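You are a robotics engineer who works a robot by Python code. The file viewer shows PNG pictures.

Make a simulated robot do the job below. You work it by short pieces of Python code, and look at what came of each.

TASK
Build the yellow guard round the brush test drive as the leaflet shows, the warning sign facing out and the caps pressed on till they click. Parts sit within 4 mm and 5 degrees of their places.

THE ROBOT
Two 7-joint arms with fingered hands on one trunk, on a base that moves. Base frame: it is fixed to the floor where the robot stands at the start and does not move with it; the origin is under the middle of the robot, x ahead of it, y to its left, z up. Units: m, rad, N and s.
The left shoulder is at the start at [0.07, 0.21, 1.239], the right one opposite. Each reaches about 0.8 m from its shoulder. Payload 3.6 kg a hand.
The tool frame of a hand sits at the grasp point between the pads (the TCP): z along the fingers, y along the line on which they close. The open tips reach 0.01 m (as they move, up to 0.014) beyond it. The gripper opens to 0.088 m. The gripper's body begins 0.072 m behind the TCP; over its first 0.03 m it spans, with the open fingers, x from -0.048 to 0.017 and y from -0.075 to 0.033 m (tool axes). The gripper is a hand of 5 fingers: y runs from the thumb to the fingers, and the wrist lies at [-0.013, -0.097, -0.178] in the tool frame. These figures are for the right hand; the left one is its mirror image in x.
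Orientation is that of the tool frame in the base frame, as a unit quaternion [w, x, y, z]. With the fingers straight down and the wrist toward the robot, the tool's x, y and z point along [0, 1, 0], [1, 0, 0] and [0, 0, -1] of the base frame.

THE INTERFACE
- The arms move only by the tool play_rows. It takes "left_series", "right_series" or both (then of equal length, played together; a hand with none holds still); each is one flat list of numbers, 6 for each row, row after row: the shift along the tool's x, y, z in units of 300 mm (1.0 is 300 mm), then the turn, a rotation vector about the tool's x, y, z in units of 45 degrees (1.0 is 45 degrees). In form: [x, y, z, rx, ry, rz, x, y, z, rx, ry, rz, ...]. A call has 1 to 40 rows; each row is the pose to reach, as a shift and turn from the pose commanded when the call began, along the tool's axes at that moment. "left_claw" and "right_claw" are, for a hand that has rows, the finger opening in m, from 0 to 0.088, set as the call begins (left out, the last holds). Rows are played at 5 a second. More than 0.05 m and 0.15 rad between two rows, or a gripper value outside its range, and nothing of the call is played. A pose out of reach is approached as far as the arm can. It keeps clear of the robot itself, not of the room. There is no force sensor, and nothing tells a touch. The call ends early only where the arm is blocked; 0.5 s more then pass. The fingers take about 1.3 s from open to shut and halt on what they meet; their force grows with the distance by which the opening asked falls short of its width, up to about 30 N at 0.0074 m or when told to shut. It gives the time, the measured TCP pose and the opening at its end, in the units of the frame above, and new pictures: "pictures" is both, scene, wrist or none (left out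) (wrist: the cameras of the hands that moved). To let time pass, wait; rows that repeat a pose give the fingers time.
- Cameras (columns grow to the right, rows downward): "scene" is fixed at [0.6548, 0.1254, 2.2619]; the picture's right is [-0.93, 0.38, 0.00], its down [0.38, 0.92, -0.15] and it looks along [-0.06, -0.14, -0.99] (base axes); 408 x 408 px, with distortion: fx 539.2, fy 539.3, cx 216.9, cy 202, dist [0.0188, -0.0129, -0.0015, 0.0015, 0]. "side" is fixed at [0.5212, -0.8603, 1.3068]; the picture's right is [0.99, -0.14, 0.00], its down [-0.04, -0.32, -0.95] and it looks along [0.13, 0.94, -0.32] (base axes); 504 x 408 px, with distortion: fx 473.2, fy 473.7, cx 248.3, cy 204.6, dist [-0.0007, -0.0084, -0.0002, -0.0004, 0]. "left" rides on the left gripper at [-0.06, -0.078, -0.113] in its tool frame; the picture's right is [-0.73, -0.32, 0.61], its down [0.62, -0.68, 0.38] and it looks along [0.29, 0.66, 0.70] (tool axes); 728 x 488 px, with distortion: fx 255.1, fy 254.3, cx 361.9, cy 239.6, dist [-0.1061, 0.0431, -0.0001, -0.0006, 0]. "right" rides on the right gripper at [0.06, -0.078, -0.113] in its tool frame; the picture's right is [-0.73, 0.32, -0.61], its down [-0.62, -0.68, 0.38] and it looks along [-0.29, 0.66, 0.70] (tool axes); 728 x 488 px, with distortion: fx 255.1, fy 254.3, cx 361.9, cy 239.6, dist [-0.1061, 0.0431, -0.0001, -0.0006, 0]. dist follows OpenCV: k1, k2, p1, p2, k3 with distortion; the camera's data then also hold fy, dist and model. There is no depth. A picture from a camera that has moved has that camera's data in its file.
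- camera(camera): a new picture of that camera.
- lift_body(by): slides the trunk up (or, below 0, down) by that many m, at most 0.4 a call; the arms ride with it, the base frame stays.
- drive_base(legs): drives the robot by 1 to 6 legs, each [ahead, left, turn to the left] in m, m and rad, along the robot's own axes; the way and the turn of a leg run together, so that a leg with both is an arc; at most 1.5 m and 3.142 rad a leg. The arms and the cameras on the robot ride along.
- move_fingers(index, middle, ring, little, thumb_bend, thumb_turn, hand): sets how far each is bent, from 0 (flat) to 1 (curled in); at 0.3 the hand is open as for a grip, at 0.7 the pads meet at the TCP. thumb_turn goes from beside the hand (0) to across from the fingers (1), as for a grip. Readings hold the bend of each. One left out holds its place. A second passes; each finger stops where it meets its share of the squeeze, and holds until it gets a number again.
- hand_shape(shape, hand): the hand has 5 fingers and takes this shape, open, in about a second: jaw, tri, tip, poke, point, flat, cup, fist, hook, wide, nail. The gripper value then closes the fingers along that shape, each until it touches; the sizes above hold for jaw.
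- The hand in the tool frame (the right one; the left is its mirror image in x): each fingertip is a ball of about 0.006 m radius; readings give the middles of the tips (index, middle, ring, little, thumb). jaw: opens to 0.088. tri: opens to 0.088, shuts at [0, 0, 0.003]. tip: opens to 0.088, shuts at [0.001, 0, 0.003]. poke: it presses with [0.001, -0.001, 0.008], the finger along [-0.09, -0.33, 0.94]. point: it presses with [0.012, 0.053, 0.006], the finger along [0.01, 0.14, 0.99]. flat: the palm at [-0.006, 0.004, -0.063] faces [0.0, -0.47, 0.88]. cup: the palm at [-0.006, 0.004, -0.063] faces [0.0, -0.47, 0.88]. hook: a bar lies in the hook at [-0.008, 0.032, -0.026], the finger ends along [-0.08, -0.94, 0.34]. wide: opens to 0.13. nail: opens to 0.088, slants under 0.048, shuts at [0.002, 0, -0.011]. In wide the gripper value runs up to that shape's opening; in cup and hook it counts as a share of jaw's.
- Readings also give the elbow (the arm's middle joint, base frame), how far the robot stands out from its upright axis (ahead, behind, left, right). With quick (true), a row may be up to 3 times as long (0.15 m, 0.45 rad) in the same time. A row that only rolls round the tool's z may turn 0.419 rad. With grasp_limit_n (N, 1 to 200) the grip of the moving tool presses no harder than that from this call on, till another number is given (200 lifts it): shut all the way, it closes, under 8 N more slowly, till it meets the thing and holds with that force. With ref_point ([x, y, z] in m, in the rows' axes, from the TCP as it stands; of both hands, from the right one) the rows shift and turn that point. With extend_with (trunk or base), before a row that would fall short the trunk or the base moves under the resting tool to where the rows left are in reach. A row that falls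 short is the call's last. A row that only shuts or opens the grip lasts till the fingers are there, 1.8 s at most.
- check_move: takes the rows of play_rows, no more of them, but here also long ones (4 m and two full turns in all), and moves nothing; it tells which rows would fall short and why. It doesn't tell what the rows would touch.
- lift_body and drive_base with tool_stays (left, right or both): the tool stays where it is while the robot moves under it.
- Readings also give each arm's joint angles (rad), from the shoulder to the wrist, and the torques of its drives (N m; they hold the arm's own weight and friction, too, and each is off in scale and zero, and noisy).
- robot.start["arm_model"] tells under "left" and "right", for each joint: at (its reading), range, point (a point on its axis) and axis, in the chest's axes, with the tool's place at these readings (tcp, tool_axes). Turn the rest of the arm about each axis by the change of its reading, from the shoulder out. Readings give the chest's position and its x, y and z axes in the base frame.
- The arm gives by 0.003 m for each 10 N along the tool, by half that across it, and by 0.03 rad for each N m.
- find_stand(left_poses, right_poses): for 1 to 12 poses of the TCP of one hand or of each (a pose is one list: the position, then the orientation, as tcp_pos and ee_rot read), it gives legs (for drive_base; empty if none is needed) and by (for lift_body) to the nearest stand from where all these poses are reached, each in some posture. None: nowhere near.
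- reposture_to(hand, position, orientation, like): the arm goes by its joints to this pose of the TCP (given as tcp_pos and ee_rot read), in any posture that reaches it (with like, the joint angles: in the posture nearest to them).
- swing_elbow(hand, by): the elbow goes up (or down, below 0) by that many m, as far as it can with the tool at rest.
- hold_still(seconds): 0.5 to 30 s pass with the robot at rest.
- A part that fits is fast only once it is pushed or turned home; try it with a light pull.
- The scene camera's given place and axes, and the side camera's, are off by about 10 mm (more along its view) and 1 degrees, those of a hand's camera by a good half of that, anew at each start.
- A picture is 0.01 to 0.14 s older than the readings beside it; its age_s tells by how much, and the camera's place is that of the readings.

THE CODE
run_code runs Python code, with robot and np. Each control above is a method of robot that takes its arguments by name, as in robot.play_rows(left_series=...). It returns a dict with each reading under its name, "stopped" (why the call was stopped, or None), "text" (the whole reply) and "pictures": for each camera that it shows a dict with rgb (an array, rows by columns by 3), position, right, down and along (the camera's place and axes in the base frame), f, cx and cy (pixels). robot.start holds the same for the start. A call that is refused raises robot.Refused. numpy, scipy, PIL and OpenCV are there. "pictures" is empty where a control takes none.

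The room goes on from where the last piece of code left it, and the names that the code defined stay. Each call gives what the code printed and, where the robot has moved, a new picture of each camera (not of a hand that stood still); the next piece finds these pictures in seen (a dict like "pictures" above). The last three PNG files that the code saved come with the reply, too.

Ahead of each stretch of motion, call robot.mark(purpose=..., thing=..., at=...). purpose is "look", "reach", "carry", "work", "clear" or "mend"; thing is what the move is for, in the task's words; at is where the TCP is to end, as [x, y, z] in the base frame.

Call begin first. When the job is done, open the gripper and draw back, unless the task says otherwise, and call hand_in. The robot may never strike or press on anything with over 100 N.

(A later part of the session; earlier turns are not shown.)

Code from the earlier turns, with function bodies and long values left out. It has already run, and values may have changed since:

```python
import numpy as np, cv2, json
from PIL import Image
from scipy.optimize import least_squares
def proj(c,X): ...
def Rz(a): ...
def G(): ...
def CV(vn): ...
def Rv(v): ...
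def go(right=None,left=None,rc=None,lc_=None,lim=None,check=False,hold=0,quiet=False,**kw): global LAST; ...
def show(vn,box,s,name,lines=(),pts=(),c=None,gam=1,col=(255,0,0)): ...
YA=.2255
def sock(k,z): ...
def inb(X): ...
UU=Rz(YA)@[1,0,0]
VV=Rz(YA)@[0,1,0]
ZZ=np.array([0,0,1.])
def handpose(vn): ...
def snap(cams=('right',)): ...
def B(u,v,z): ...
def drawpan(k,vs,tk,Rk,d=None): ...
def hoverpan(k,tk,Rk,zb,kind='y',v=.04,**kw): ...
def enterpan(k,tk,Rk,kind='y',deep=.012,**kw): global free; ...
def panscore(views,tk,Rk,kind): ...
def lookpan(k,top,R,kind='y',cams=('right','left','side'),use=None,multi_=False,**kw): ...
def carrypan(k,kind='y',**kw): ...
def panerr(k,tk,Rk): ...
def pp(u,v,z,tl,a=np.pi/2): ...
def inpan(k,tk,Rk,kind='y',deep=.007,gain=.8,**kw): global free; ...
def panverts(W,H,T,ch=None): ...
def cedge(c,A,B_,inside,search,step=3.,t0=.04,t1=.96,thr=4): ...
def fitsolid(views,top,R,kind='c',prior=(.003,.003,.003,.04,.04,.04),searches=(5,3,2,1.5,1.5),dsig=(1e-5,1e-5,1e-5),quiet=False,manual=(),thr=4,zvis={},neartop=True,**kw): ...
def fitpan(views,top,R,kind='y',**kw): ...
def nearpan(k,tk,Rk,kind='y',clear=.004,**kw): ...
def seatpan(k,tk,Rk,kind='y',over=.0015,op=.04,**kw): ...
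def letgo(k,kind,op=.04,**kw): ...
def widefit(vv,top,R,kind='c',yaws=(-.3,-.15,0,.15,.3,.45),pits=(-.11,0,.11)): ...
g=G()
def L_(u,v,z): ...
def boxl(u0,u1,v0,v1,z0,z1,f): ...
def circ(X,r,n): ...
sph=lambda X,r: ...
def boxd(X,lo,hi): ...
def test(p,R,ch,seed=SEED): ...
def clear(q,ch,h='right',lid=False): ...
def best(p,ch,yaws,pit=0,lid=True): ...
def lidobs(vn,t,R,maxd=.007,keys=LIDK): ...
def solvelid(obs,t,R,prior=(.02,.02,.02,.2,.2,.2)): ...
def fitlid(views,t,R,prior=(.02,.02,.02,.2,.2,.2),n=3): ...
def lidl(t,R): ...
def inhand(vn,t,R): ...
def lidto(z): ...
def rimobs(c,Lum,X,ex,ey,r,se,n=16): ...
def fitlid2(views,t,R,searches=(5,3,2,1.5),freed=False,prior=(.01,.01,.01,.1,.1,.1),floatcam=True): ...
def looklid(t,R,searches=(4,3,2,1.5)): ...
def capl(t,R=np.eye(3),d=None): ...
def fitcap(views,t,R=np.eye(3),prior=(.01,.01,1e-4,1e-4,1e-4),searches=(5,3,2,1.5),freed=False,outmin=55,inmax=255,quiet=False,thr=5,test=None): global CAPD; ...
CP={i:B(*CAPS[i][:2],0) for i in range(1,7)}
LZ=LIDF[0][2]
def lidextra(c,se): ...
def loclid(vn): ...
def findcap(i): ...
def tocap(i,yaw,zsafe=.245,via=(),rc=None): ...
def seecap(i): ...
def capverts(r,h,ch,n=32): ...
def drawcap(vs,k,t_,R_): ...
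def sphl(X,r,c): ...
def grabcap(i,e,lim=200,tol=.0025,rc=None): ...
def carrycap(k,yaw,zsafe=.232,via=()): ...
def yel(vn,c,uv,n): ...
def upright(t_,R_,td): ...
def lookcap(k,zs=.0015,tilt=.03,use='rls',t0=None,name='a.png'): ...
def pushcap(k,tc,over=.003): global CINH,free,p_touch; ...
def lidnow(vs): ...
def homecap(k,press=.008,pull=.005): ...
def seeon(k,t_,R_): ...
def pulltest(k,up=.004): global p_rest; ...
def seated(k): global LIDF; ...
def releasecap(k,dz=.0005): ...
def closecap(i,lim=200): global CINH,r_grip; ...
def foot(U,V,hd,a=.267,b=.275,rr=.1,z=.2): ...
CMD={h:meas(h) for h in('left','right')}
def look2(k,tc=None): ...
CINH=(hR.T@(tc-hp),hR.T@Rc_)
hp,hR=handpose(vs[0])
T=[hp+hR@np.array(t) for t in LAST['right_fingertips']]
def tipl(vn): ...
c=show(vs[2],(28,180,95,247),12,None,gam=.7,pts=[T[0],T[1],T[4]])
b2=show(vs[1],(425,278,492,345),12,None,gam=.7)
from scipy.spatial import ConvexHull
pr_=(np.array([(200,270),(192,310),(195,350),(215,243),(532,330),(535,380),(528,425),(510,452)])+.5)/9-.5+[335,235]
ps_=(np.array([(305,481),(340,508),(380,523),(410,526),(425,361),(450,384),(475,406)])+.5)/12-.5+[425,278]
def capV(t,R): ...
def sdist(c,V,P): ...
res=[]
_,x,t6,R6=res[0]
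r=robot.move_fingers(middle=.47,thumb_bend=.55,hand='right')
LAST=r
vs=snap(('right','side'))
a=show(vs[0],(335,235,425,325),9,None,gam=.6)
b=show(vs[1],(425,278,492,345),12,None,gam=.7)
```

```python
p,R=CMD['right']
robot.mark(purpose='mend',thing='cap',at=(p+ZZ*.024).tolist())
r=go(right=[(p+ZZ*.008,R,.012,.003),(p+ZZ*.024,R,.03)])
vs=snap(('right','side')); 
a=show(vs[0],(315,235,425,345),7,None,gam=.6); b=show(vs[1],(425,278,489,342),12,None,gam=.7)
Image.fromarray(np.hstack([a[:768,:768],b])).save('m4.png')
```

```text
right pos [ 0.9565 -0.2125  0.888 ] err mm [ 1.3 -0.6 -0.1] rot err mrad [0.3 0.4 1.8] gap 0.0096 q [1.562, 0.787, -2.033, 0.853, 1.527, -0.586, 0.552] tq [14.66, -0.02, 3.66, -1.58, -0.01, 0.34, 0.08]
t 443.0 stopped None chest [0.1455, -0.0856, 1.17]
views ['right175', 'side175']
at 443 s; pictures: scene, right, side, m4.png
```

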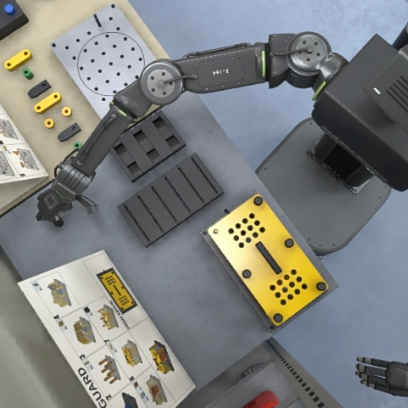

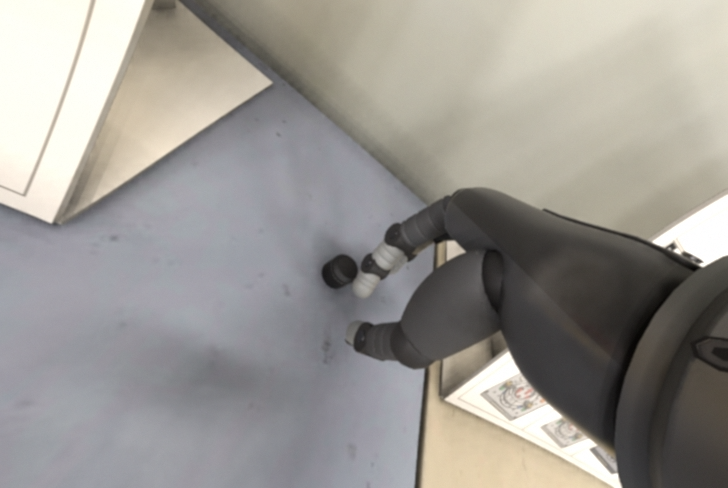

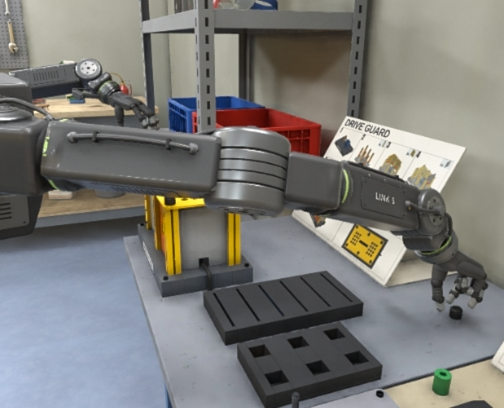

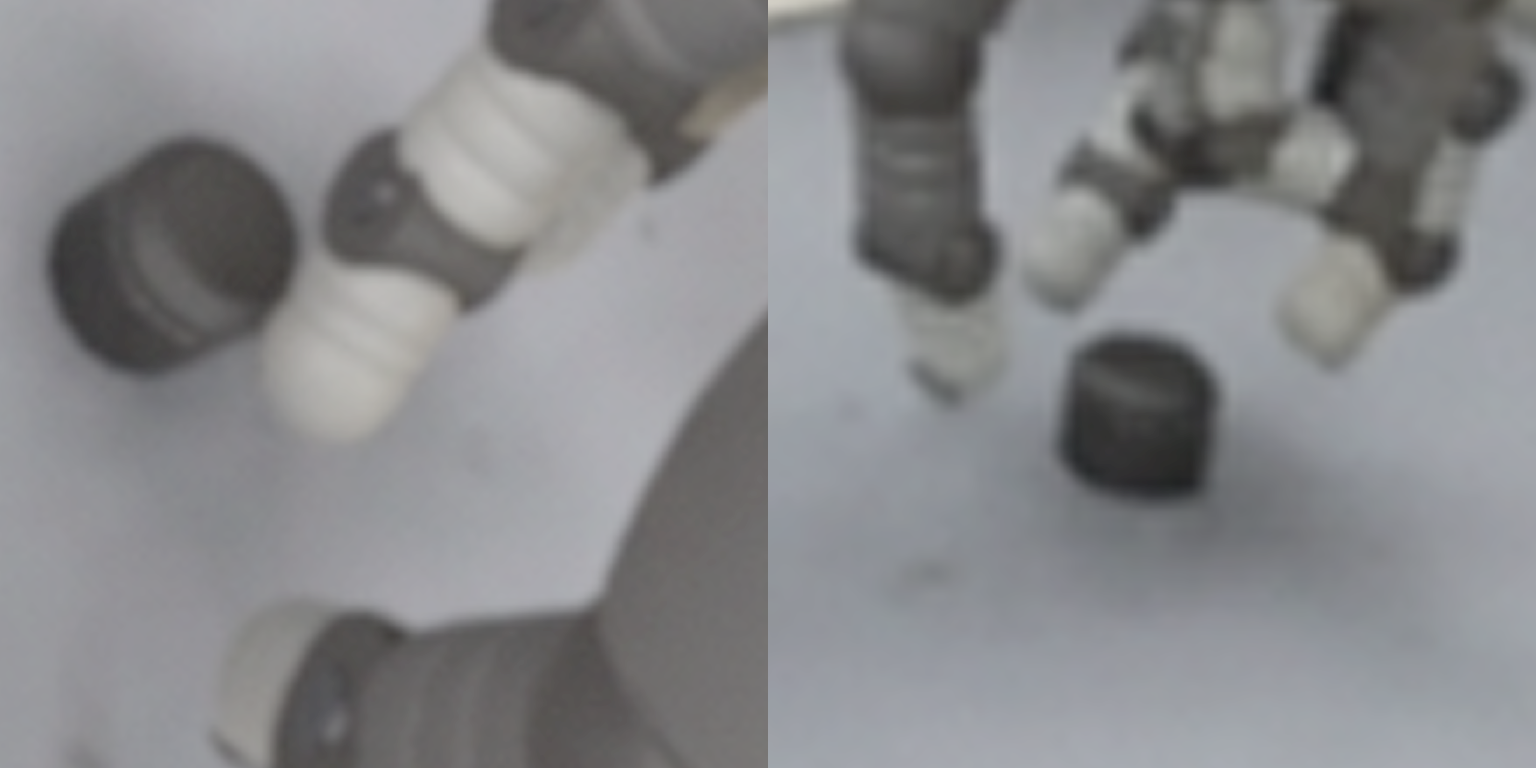

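```python
t_=None
for U_,V_ in((.366,-.394),(.364,-.390),(.368,-.398)):
    t_,_=fitcap(vs,B(U_,V_,0),searches=(6,4,2,1.5))
    if t_ is not None: break
CP[6]=t_; print(inb(t_))
p,R=CMD['right']; hp,hR=handpose(vs[0])
pn=p+(CP[6]-hp)*[1,1,0]-UU*.001+VV*.001+ZZ*.002
r=go(right=[(pn,R,.03),(pn-ZZ*.024,R,.03)],check=True)
if np.linalg.norm(pn-p)<.025 and 'every row is in reach' in r['text']:
    robot.mark(purpose='mend',thing='cap',at=(pn-ZZ*.024).tolist())
    r=robot.hand_shape(shape='tri',hand='right') if False else None
    r=go(right=[(pn,R,.025)],rc=.036); print(r['right_fingertips'],r['right_shape'])
    e=seecap(6)
```

```text
cap {'right175': (73, 0.1), 'side175': (27, 0.75)} base [ 374.3 -395.7    0.1] tilt [-0. -0.] r,h [10.25 16.6 ]
[ 374.3 -395.7    0.1]
9 rows every row is in reach
right fingertips at the last pose, as now bent (base frame): [[0.973, -0.191, 0.867], [1.006, -0.203, 0.863], [0.969, -0.22, 0.917], [0.97, -0.229, 0.922], [0.951, -0.203, 0.863]]
right pos [ 0.9739 -0.1982  0.8892] err mm [ 0.9  0.5 -0.9] rot err mrad [-1.4  4.5  3.3] gap 0.036 q [1.497, 0.677, -1.95, 0.641, 1.634, -0.618, 0.387] tq [14.57, -0.14, 3.09, -1.55, -0.06, 0.49, 0.1]
t 444.5 stopped None chest [0.1457, -0.0853, 1.17]
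[[0.0076, 0.0244, 0.0039], [-0.0075, 0.0246, 0.0033], [-0.0212, -0.0067, -0.0458], [-0.0304, -0.0069, -0.0522], [-0.0008, -0.025, 0.0018]] tri
views ['right176', 'side176']
cap {'right176': (77, 0.13)} base [ 374.  -395.3    0.1] tilt [ 0. -0.] r,h [10.25 16.6 ]
to grip pose mm (U,V,z) [  1.1  -1.2 -24.8] elbow [ -15.7 -407.2  289. ] (228, 12)
at 444 s; pictures: scene, right, side, a.png
```

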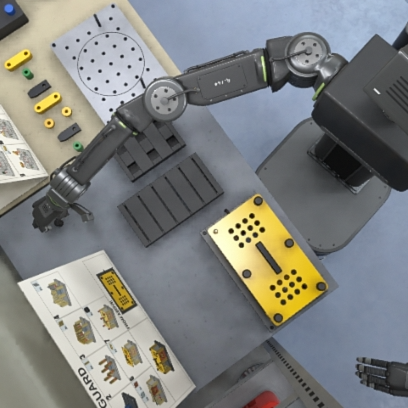

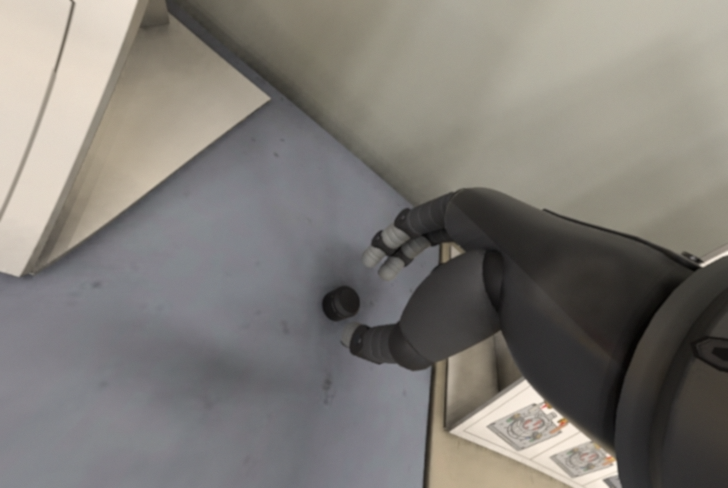

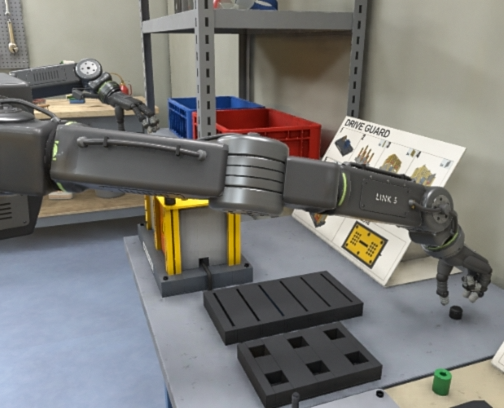

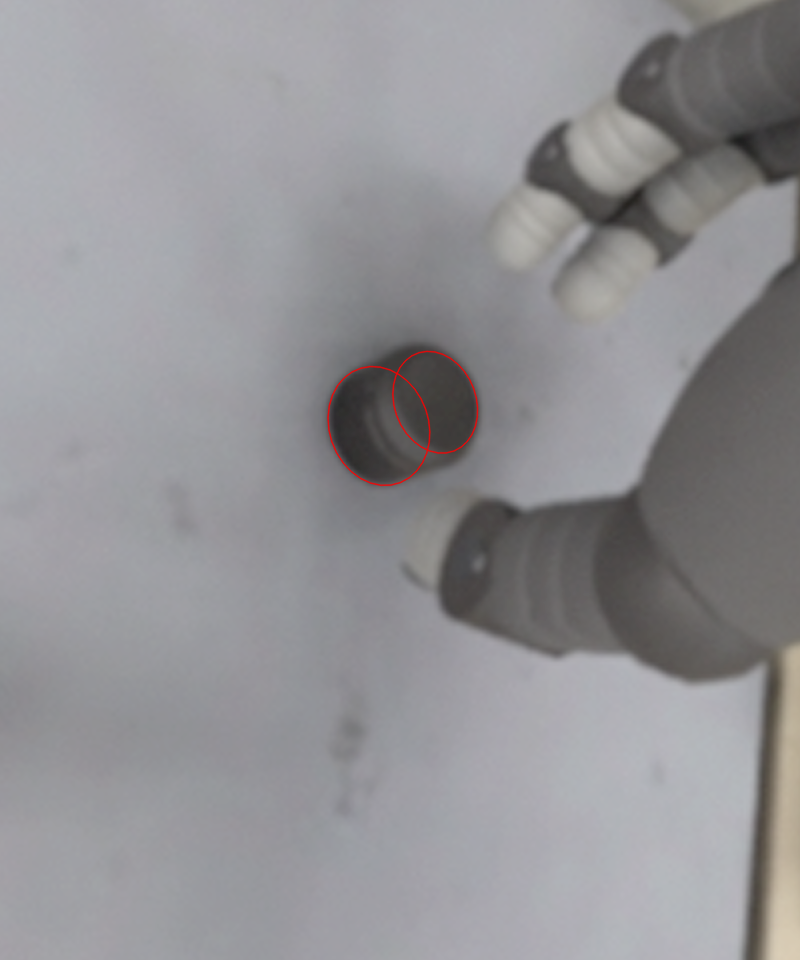

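```python
p,R=CMD['right']; pg=p+ZZ*(e[2]+.002)
robot.mark(purpose='reach',thing='cap',at=pg.tolist())
r=go(right=[(pg,R,.03)]); e=seecap(6)
if e is not None:
    eb=Rz(-YA)@e*1e3
    if -1<eb[0]<2.5 and -2.2<eb[1]<.8 and -3<eb[2]<-.8: closecap(6)
    else: print('hold')
```

```text
right pos [ 0.9736 -0.1996  0.8662] err mm [ 0.6 -0.9 -1.2] rot err mrad [1.6 1.8 0.5] gap 0.036 q [1.429, 0.637, -1.913, 0.557, 1.66, -0.586, 0.333] tq [15.58, 0.73, 2.57, -1.27, -0.06, 0.49, 0.12]
t 446.0 stopped None chest [0.1456, -0.0854, 1.17]
views ['right177', 'side177']
cap {'right177': (82, 0.2)} base [ 373.3 -395.5    0.1] tilt [-0. -0.] r,h [10.25 16.6 ]
to grip pose mm (U,V,z) [ 0.8 -1.1 -1.1] elbow [ -12.6 -396.2  273.2] (211, 12)
right pos [ 0.9735 -0.1996  0.8662] err mm [ 0.5 -0.9 -1.2] rot err mrad [1.6 1.8 0.5] gap 0.0125 q [1.429, 0.639, -1.913, 0.559, 1.66, -0.586, 0.337] tq [15.15, 0.41, 2.68, -1.35, -0.02, 0.44, 0.1]
t 447.5 stopped None chest [0.1456, -0.0854, 1.17]
[[0.0074, 0.0106, 0.0034], [-0.0105, 0.0117, 0.0018], [-0.0216, -0.0056, -0.051], [-0.0302, -0.007, -0.0553], [0.0022, -0.0103, 0.0019]]
views ['right178', 'side178']
cap {'right178': (49, 0.23)} base [ 373.7 -398.3    1.7] tilt [-0. -0.] r,h [10.25 16.6 ]
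cap base in hand [-3.7  1.2 12.1]
at 447 s; pictures: scene, right, side, a.png, c.png
```

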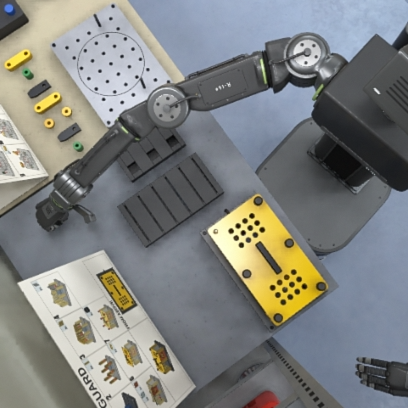

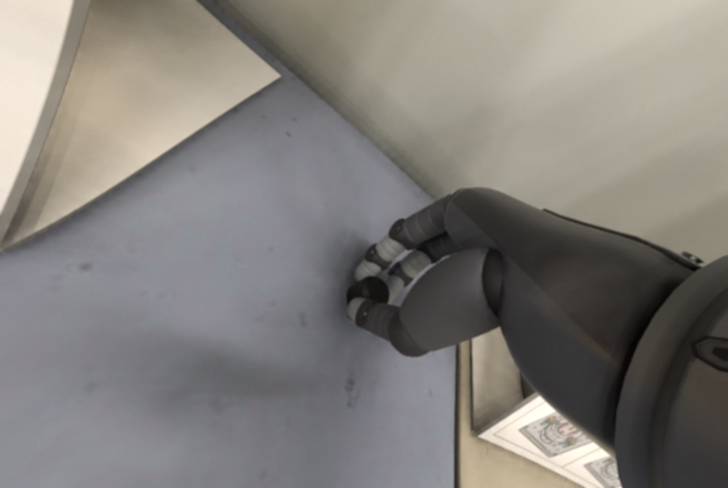

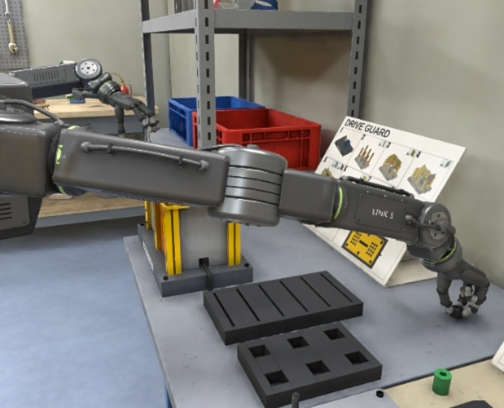

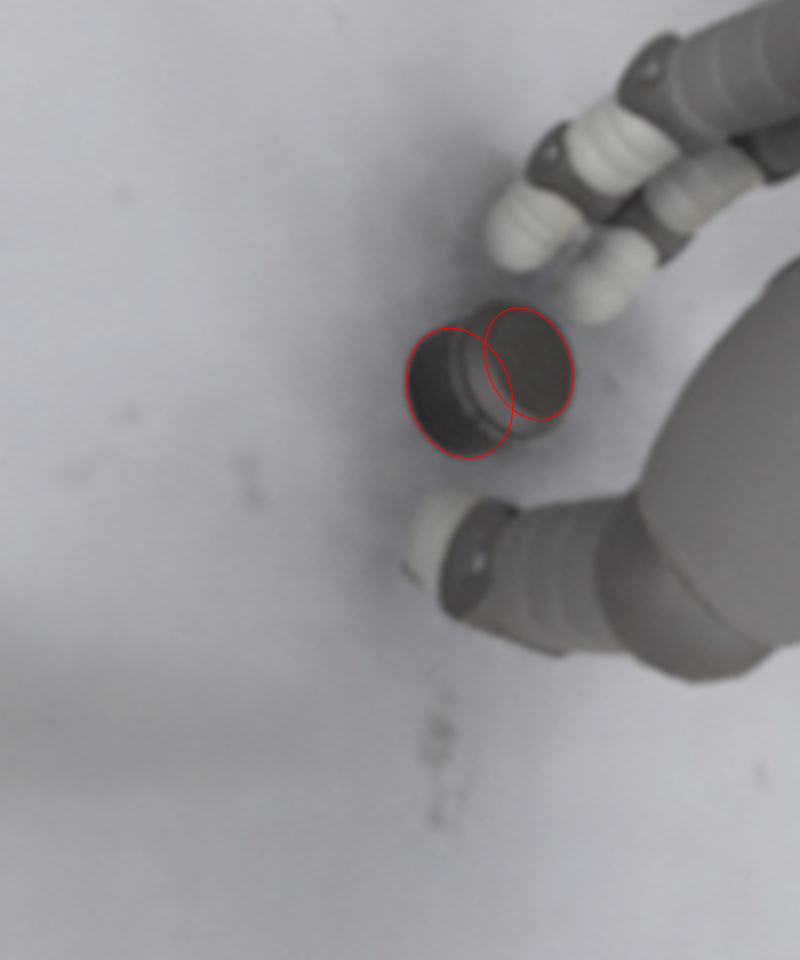

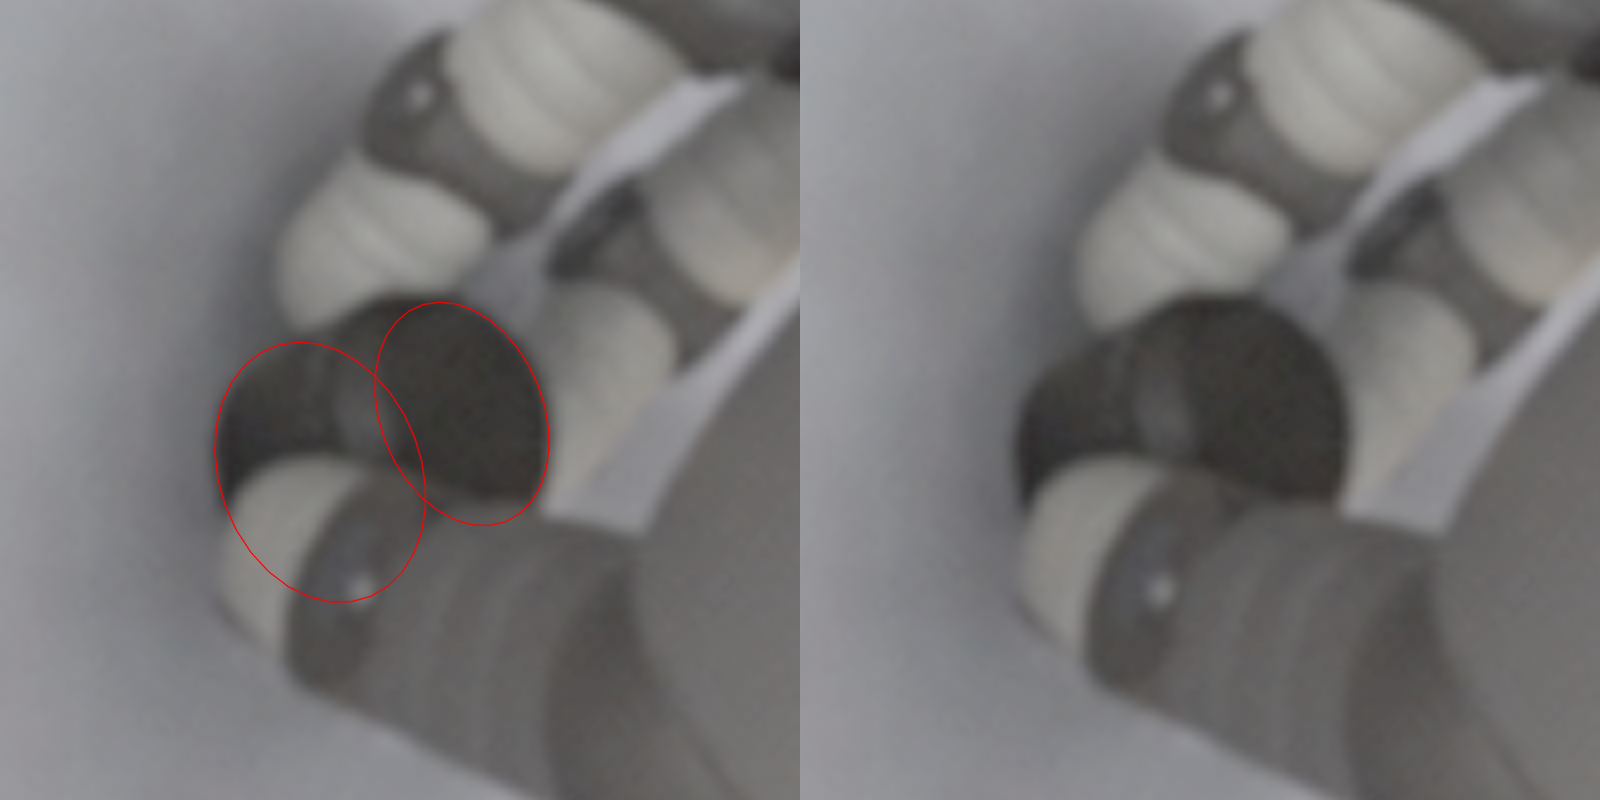

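```python
CINH=(np.array([-.002,.001,.011]),CINH[1])
out=carrycap('fr',1.1,zsafe=.225)
if out:
    tc,Rc_,vs=out
    t2,R2=fitcap(vs,tc,Rc_,prior=(.002,.002,.002,.08,.08),searches=(3,2,1.5),outmin=75)
    print(np.round(Rz(-YA)@(t2-sock('fr',LZ))*1e3,1),np.round(Rz(-YA)@R2[:,2],2))
```

```text
25 rows every row is in reach
right fingertips at the last pose, as now bent (base frame): [[0.601, 0.012, 1.015], [0.619, 0.007, 1.016], [0.625, -0.014, 1.068], [0.633, -0.017, 1.073], [0.602, -0.011, 1.016]]
right pos [ 0.605  -0.0011  1.0473] err mm [-0.1  0.2 -0.1] rot err mrad [2.4 0.5 4.8] gap 0.0132 q [2.018, 0.995, -1.918, 2.164, 1.595, -0.798, 0.302] tq [10.31, -2.08, 4.8, -0.62, -0.07, 0.49, 0.12]
t 452.5 stopped None chest [0.1457, -0.0858, 1.1742]
[[0.0074, 0.0098, 0.0023], [-0.0078, 0.0122, 0.0034], [-0.0216, -0.0037, -0.0562], [-0.0308, -0.0037, -0.0585], [-0.0003, -0.0123, 0.0016]]
views ['right179', 'left179', 'side179']
right179 edges 0 other 433 med px 0.17 corr [-0.9 -1.9  1.4  3.   0.6 -1.2]
left179 edges 0 other 233 med px 0.10 corr [ 0.5 -0.7  0.5 -1.   1.   1.6]
cap {'right179': (11, 0.05), 'side179': (1, 0.29)} base [  57.9 -119.3  185. ] tilt [ 4. -4.] r,h [10.25 16.6 ]
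cap base - stud foot mm [-2.1  0.7 17.7] axis [-0.   -0.01  1.  ] in hand [-2.9 -1.1 10.7] hand height over lid 28.5
cap {'right179': (52, 0.11), 'left179': (26, 0.13), 'side179': (23, 0.15)} base [  57.9 -119.5  185.2] tilt [-48. -16.] r,h [10.25 16.6 ]
[-2.1  0.5 17.9] [-0.04  0.03  1.  ]
at 453 s; pictures: scene, right, side, a.png
```

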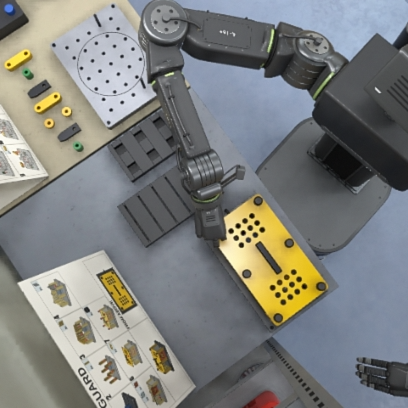

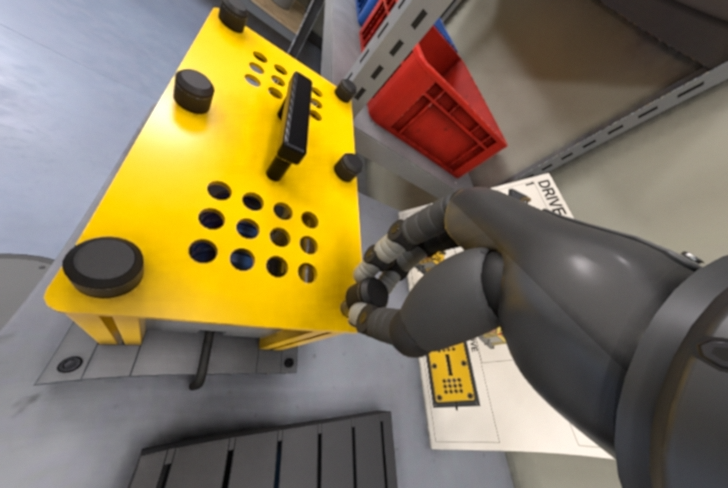

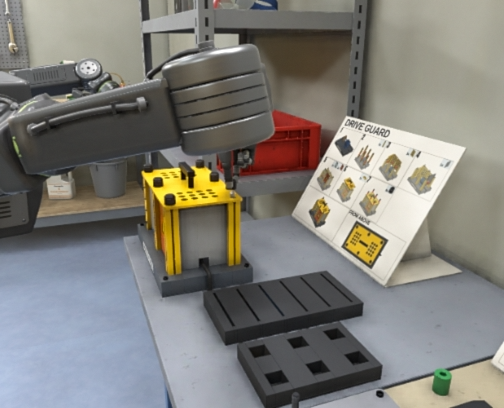

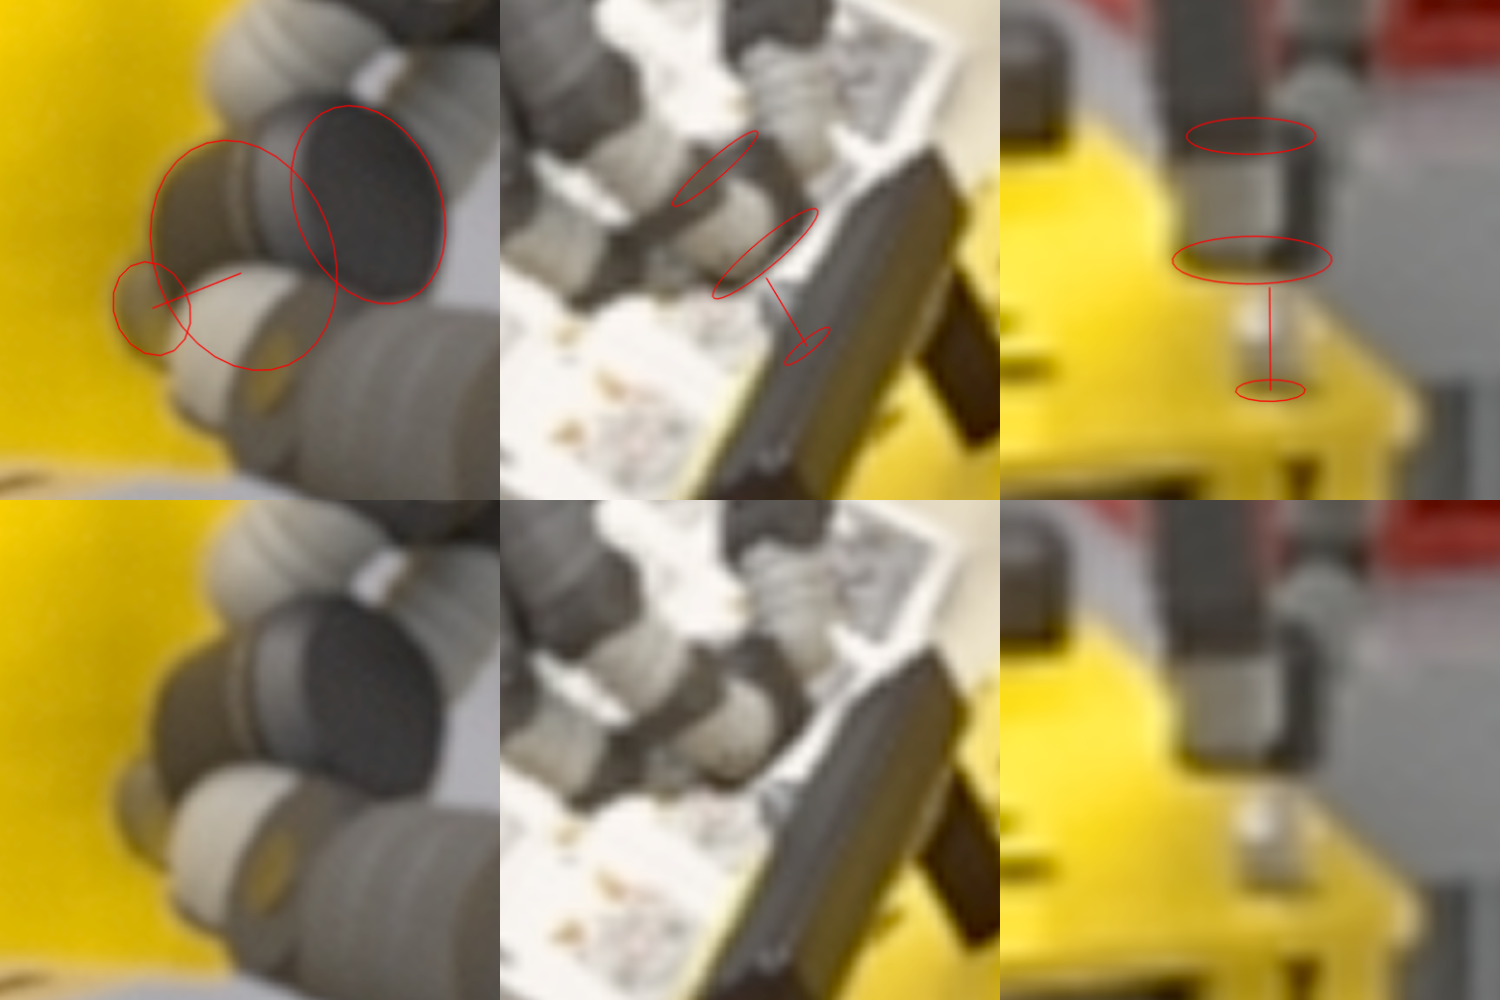

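```python
tc=(tc+t2)/2; hp,hR=handpose(vs[0]); CINH=(hR.T@(tc-hp),hR.T@Rc_)
tc,Rc_,vs=pushcap('fr',tc,over=.007)
t2,R2=fitcap([vs[0],vs[2]],tc,Rc_,prior=(.002,.002,.002,.08,.08),searches=(3,2,1.5),outmin=75)
print(np.round(Rz(-YA)@(t2-sock('fr',LZ))*1e3,1),np.round(Rz(-YA)@R2[:,2],2))
```

```text
right pos [ 0.6073 -0.0002  1.0298] err mm [0.3 1.1 7.2] rot err mrad [ 7.9 -4.2  4.5] gap 0.0146 q [1.969, 0.995, -1.936, 2.161, 1.532, -0.759, 0.314] tq [4.03, -2.58, 0.63, 0.35, 0.35, -0.82, 0.02]
t 454.9 stopped None chest [0.1423, -0.0859, 1.1727]
[[0.0081, 0.009, 0.0022], [-0.0072, 0.0118, 0.0019], [-0.0216, -0.0037, -0.0562], [-0.0308, -0.0037, -0.0585], [-0.0003, -0.0123, 0.0016]] force [ -0.9   0.4 -13. ]
views ['right180', 'left180', 'side180']
right180 edges 0 other 414 med px 0.18 corr [-1.8 -1.9  1.9  1.6  0.   1.4]
left180 edges 0 other 233 med px 0.10 corr [-0.1 -0.1  0.7 -0.2  0.3 -0.1]
cap {'right180': (18, 0.04), 'side180': (7, 0.12)} base [  61.9 -119.2  166.1] tilt [ 8. -9.] r,h [10.25 16.6 ]
cap base - stud foot mm [ 1.9  0.8 -1.2] axis [-0.   -0.01  1.  ] in hand [-4.3 -0.2 10.5] hand height over lid 9.2
cap {'right180': (52, 0.16), 'side180': (19, 0.46)} base [  61.3 -119.5  167.7] tilt [-30. -90.] r,h [10.25 16.6 ]
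[1.3 0.5 0.4] [-0.09 -0.03  1.  ]
at 455 s; pictures: scene, right, side, a.png
```

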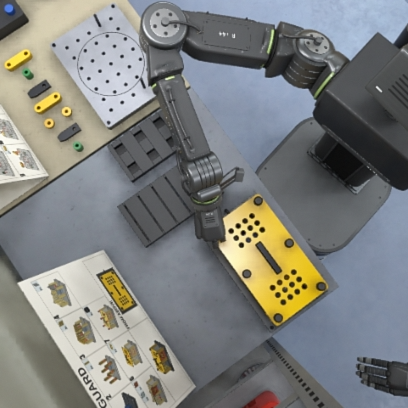

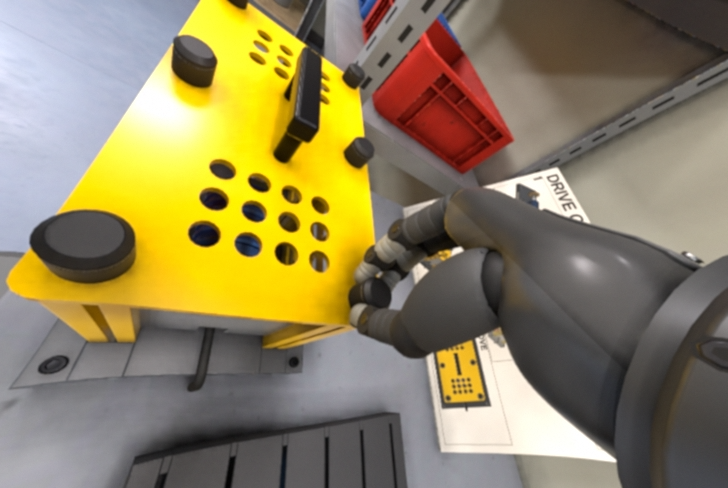

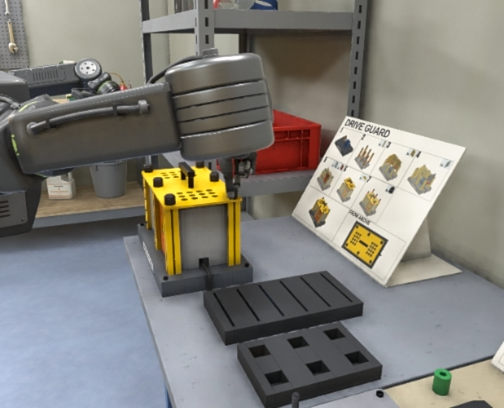

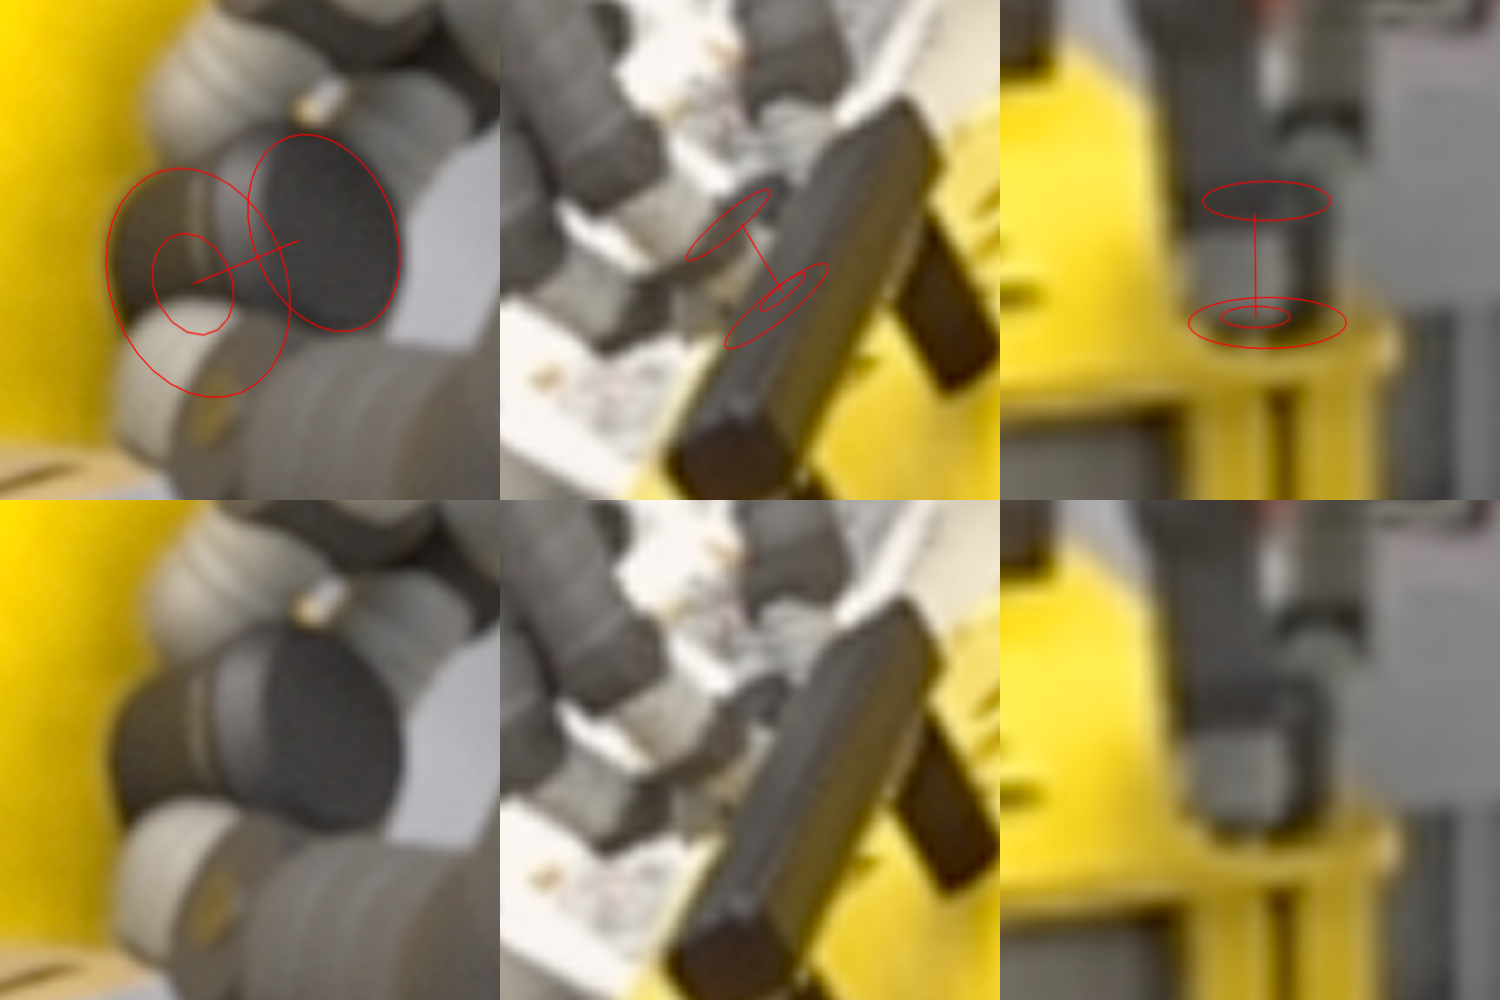

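```python
hp,hR=handpose(vs[0]); CINH=(hR.T@(sock('fr',LZ+.0008)+UU*.0006-hp),hR.T@Rc_)
tc,Rc_,vs=pulltest('fr',up=.0055)
```

```text
right pos [0.6078 0.0002 1.0338] err mm [ 0.8  1.5 -1.5] rot err mrad [2.6 2.5 4.8] gap 0.0131 q [1.979, 0.997, -1.925, 2.164, 1.552, -0.778, 0.311] tq [13.16, -1.23, 6.87, -1.14, -0.2, 1.07, 0.15]
t 456.5 stopped None chest [0.1458, -0.0851, 1.1732]
[[0.008, 0.0108, 0.003], [-0.008, 0.0121, 0.0029], [-0.0216, -0.0037, -0.0562], [-0.0308, -0.0037, -0.0585], [-0.0003, -0.0123, 0.0016]] force [ 0.1 -1.   6.8]
views ['right181', 'left181', 'side181']
right181 edges 0 other 424 med px 0.17 corr [-0.3  0.2  2.8  3.7 -1.   3.4]
left181 edges 0 other 241 med px 0.12 corr [-0.6 -0.   1.2 -2.8  2.7  3.1]
cap {'right181': (23, 0.06), 'side181': (8, 0.25)} base [  59.5 -120.5  169.5] tilt [15. -2.] r,h [10.25 16.6 ]
cap base - stud foot mm [-0.5 -0.5  2.2] axis [ 0.01 -0.01  1.  ] in hand [-2.2 -1.9  9.7] hand height over lid 12.1
lid {'left181': (256, 0.14), 'side181': (107, 0.24)} cam [0. 0. 0. 0. 0. 0.] dims [  5.75   6.55  75.   135.  ]
 centre [  0.7  -1.4 168.8] tilt (U,V,z) mrad [-3.1 -7.8  6.5] holes-studs mm {'nr': (1.5, -1.7, 5.4), 'nl': (-0.2, -1.8, 4.6), 'fr': (1.5, -0.9, 6.3), 'fl': (-0.1, -1.0, 5.6)}
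at 457 s; pictures: scene, right, side, a.png
```

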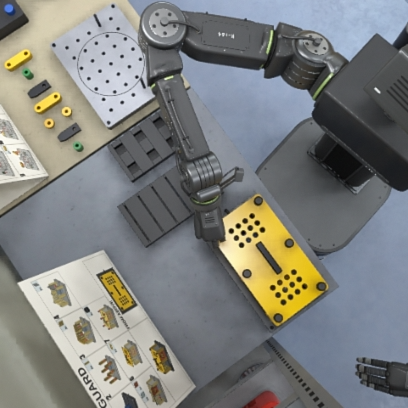

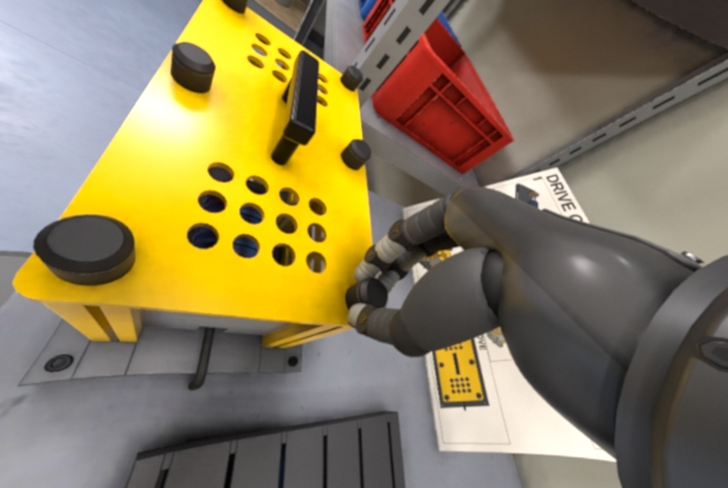

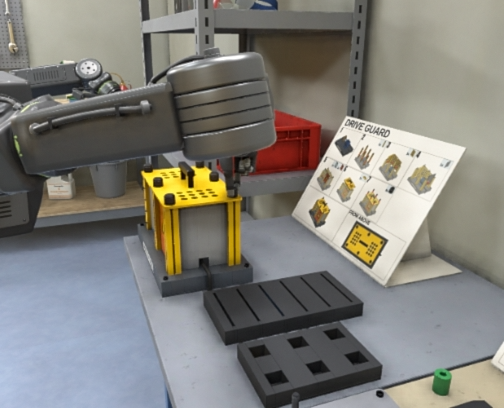

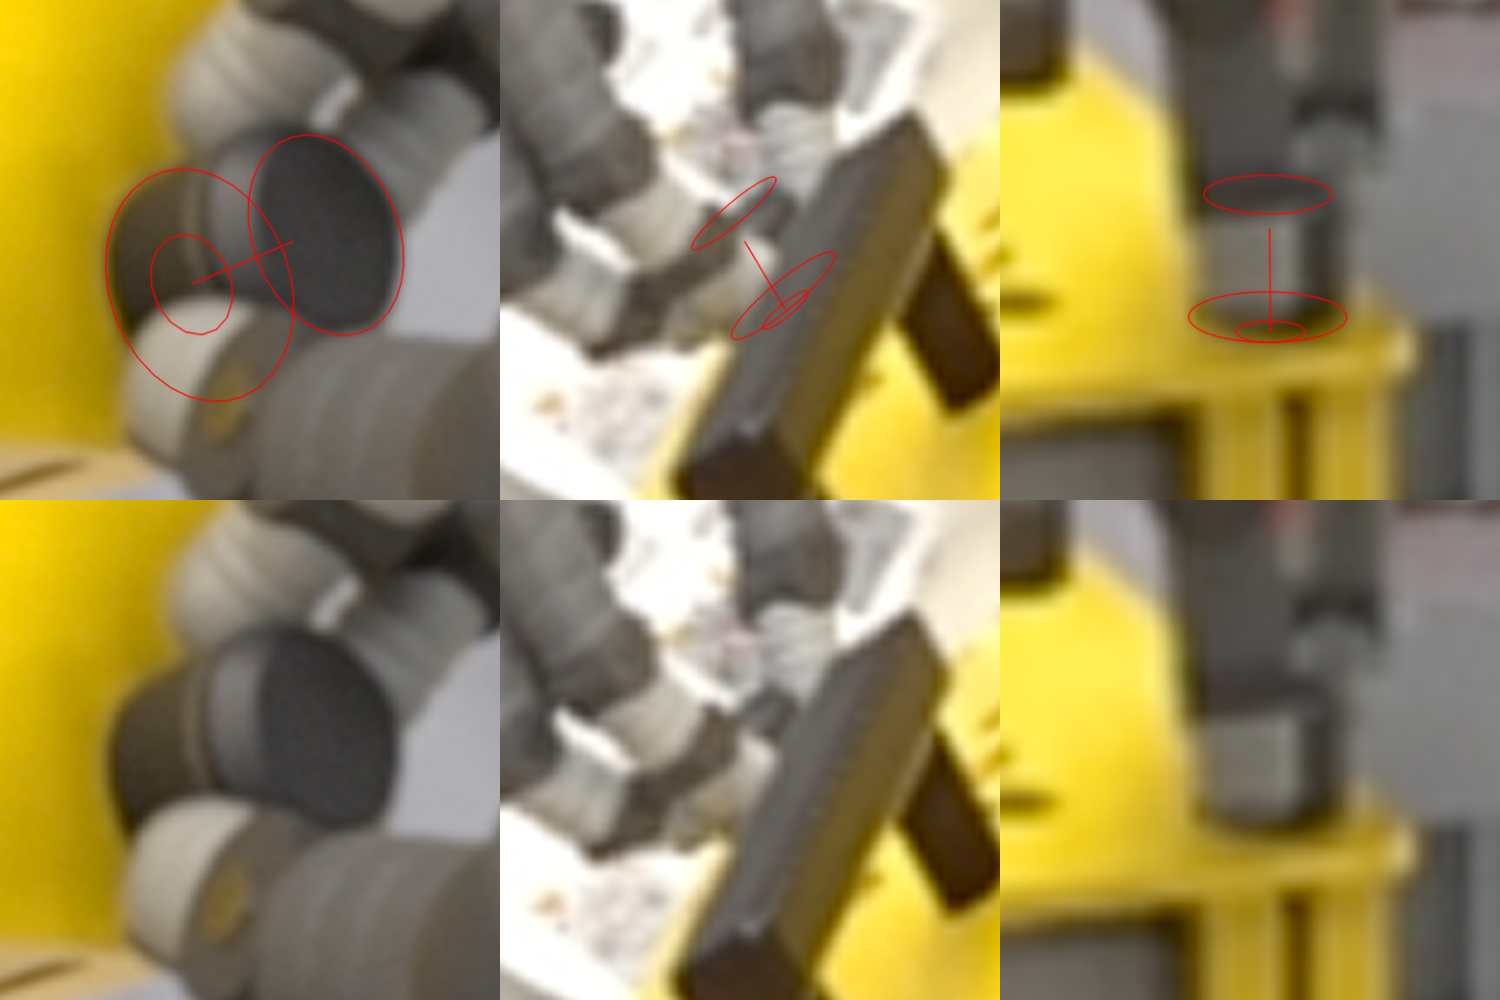

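```python
vs=releasecap('fr',dz=-.003)
```

```text
right pos [0.608  0.0006 1.03  ] err mm [1.  1.9 3.2] rot err mrad [ 4.1 -1.7  4.8] gap 0.0142 q [1.965, 0.997, -1.927, 2.162, 1.536, -0.768, 0.314] tq [7.25, -2.25, 3.22, -0.42, 0.09, 0.01, 0.05]
t 457.8 stopped None chest [0.144, -0.0868, 1.172]
force [ 0.1  0.8 -5.9]
right pos [ 0.6079 -0.0007  1.0274] err mm [0.9 0.6 0.6] rot err mrad [4.3 0.2 6.8] gap 0.0367 q [1.962, 0.998, -1.93, 2.164, 1.531, -0.764, 0.314] tq [9.46, -1.34, 4.48, -0.41, -0.07, 0.32, 0.08]
t 460.2 stopped None chest [0.1448, -0.0839, 1.1742]
views ['right182', 'left182', 'side182', 'scene182']
left182 edges 0 other 44 med px 0.14 corr [-0.4  0.5  0.1  0.3  0.1  0.8]
lid {'left182': (250, 0.15), 'side182': (111, 0.41), 'scene182': (467, 0.18)} cam [-0. -0.  0. -0. -0. -0.] dims [  5.75   6.55  75.   135.  ]
 centre [  0.5  -0.5 168.2] tilt (U,V,z) mrad [ 2.7 -3.   6.1] holes-studs mm {'nr': (1.2, -0.9, 4.4), 'nl': (-0.3, -1.0, 5.1), 'fr': (1.3, -0.1, 4.8), 'fl': (-0.2, -0.2, 5.4)}
right182 edges 0 other 408 med px 0.17 corr [-1.6 -1.3  0.3  1.8  2.1  0.1]
cap {'right182': (50, 0.07), 'side182': (4, 0.11)} base [  60.4 -120.   168.5] tilt [-16.   3.] r,h [10.25 16.6 ]
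cap base - stud foot mm [0.4 0.  1.2]
at 460 s; pictures: scene, right, side, a.png
```

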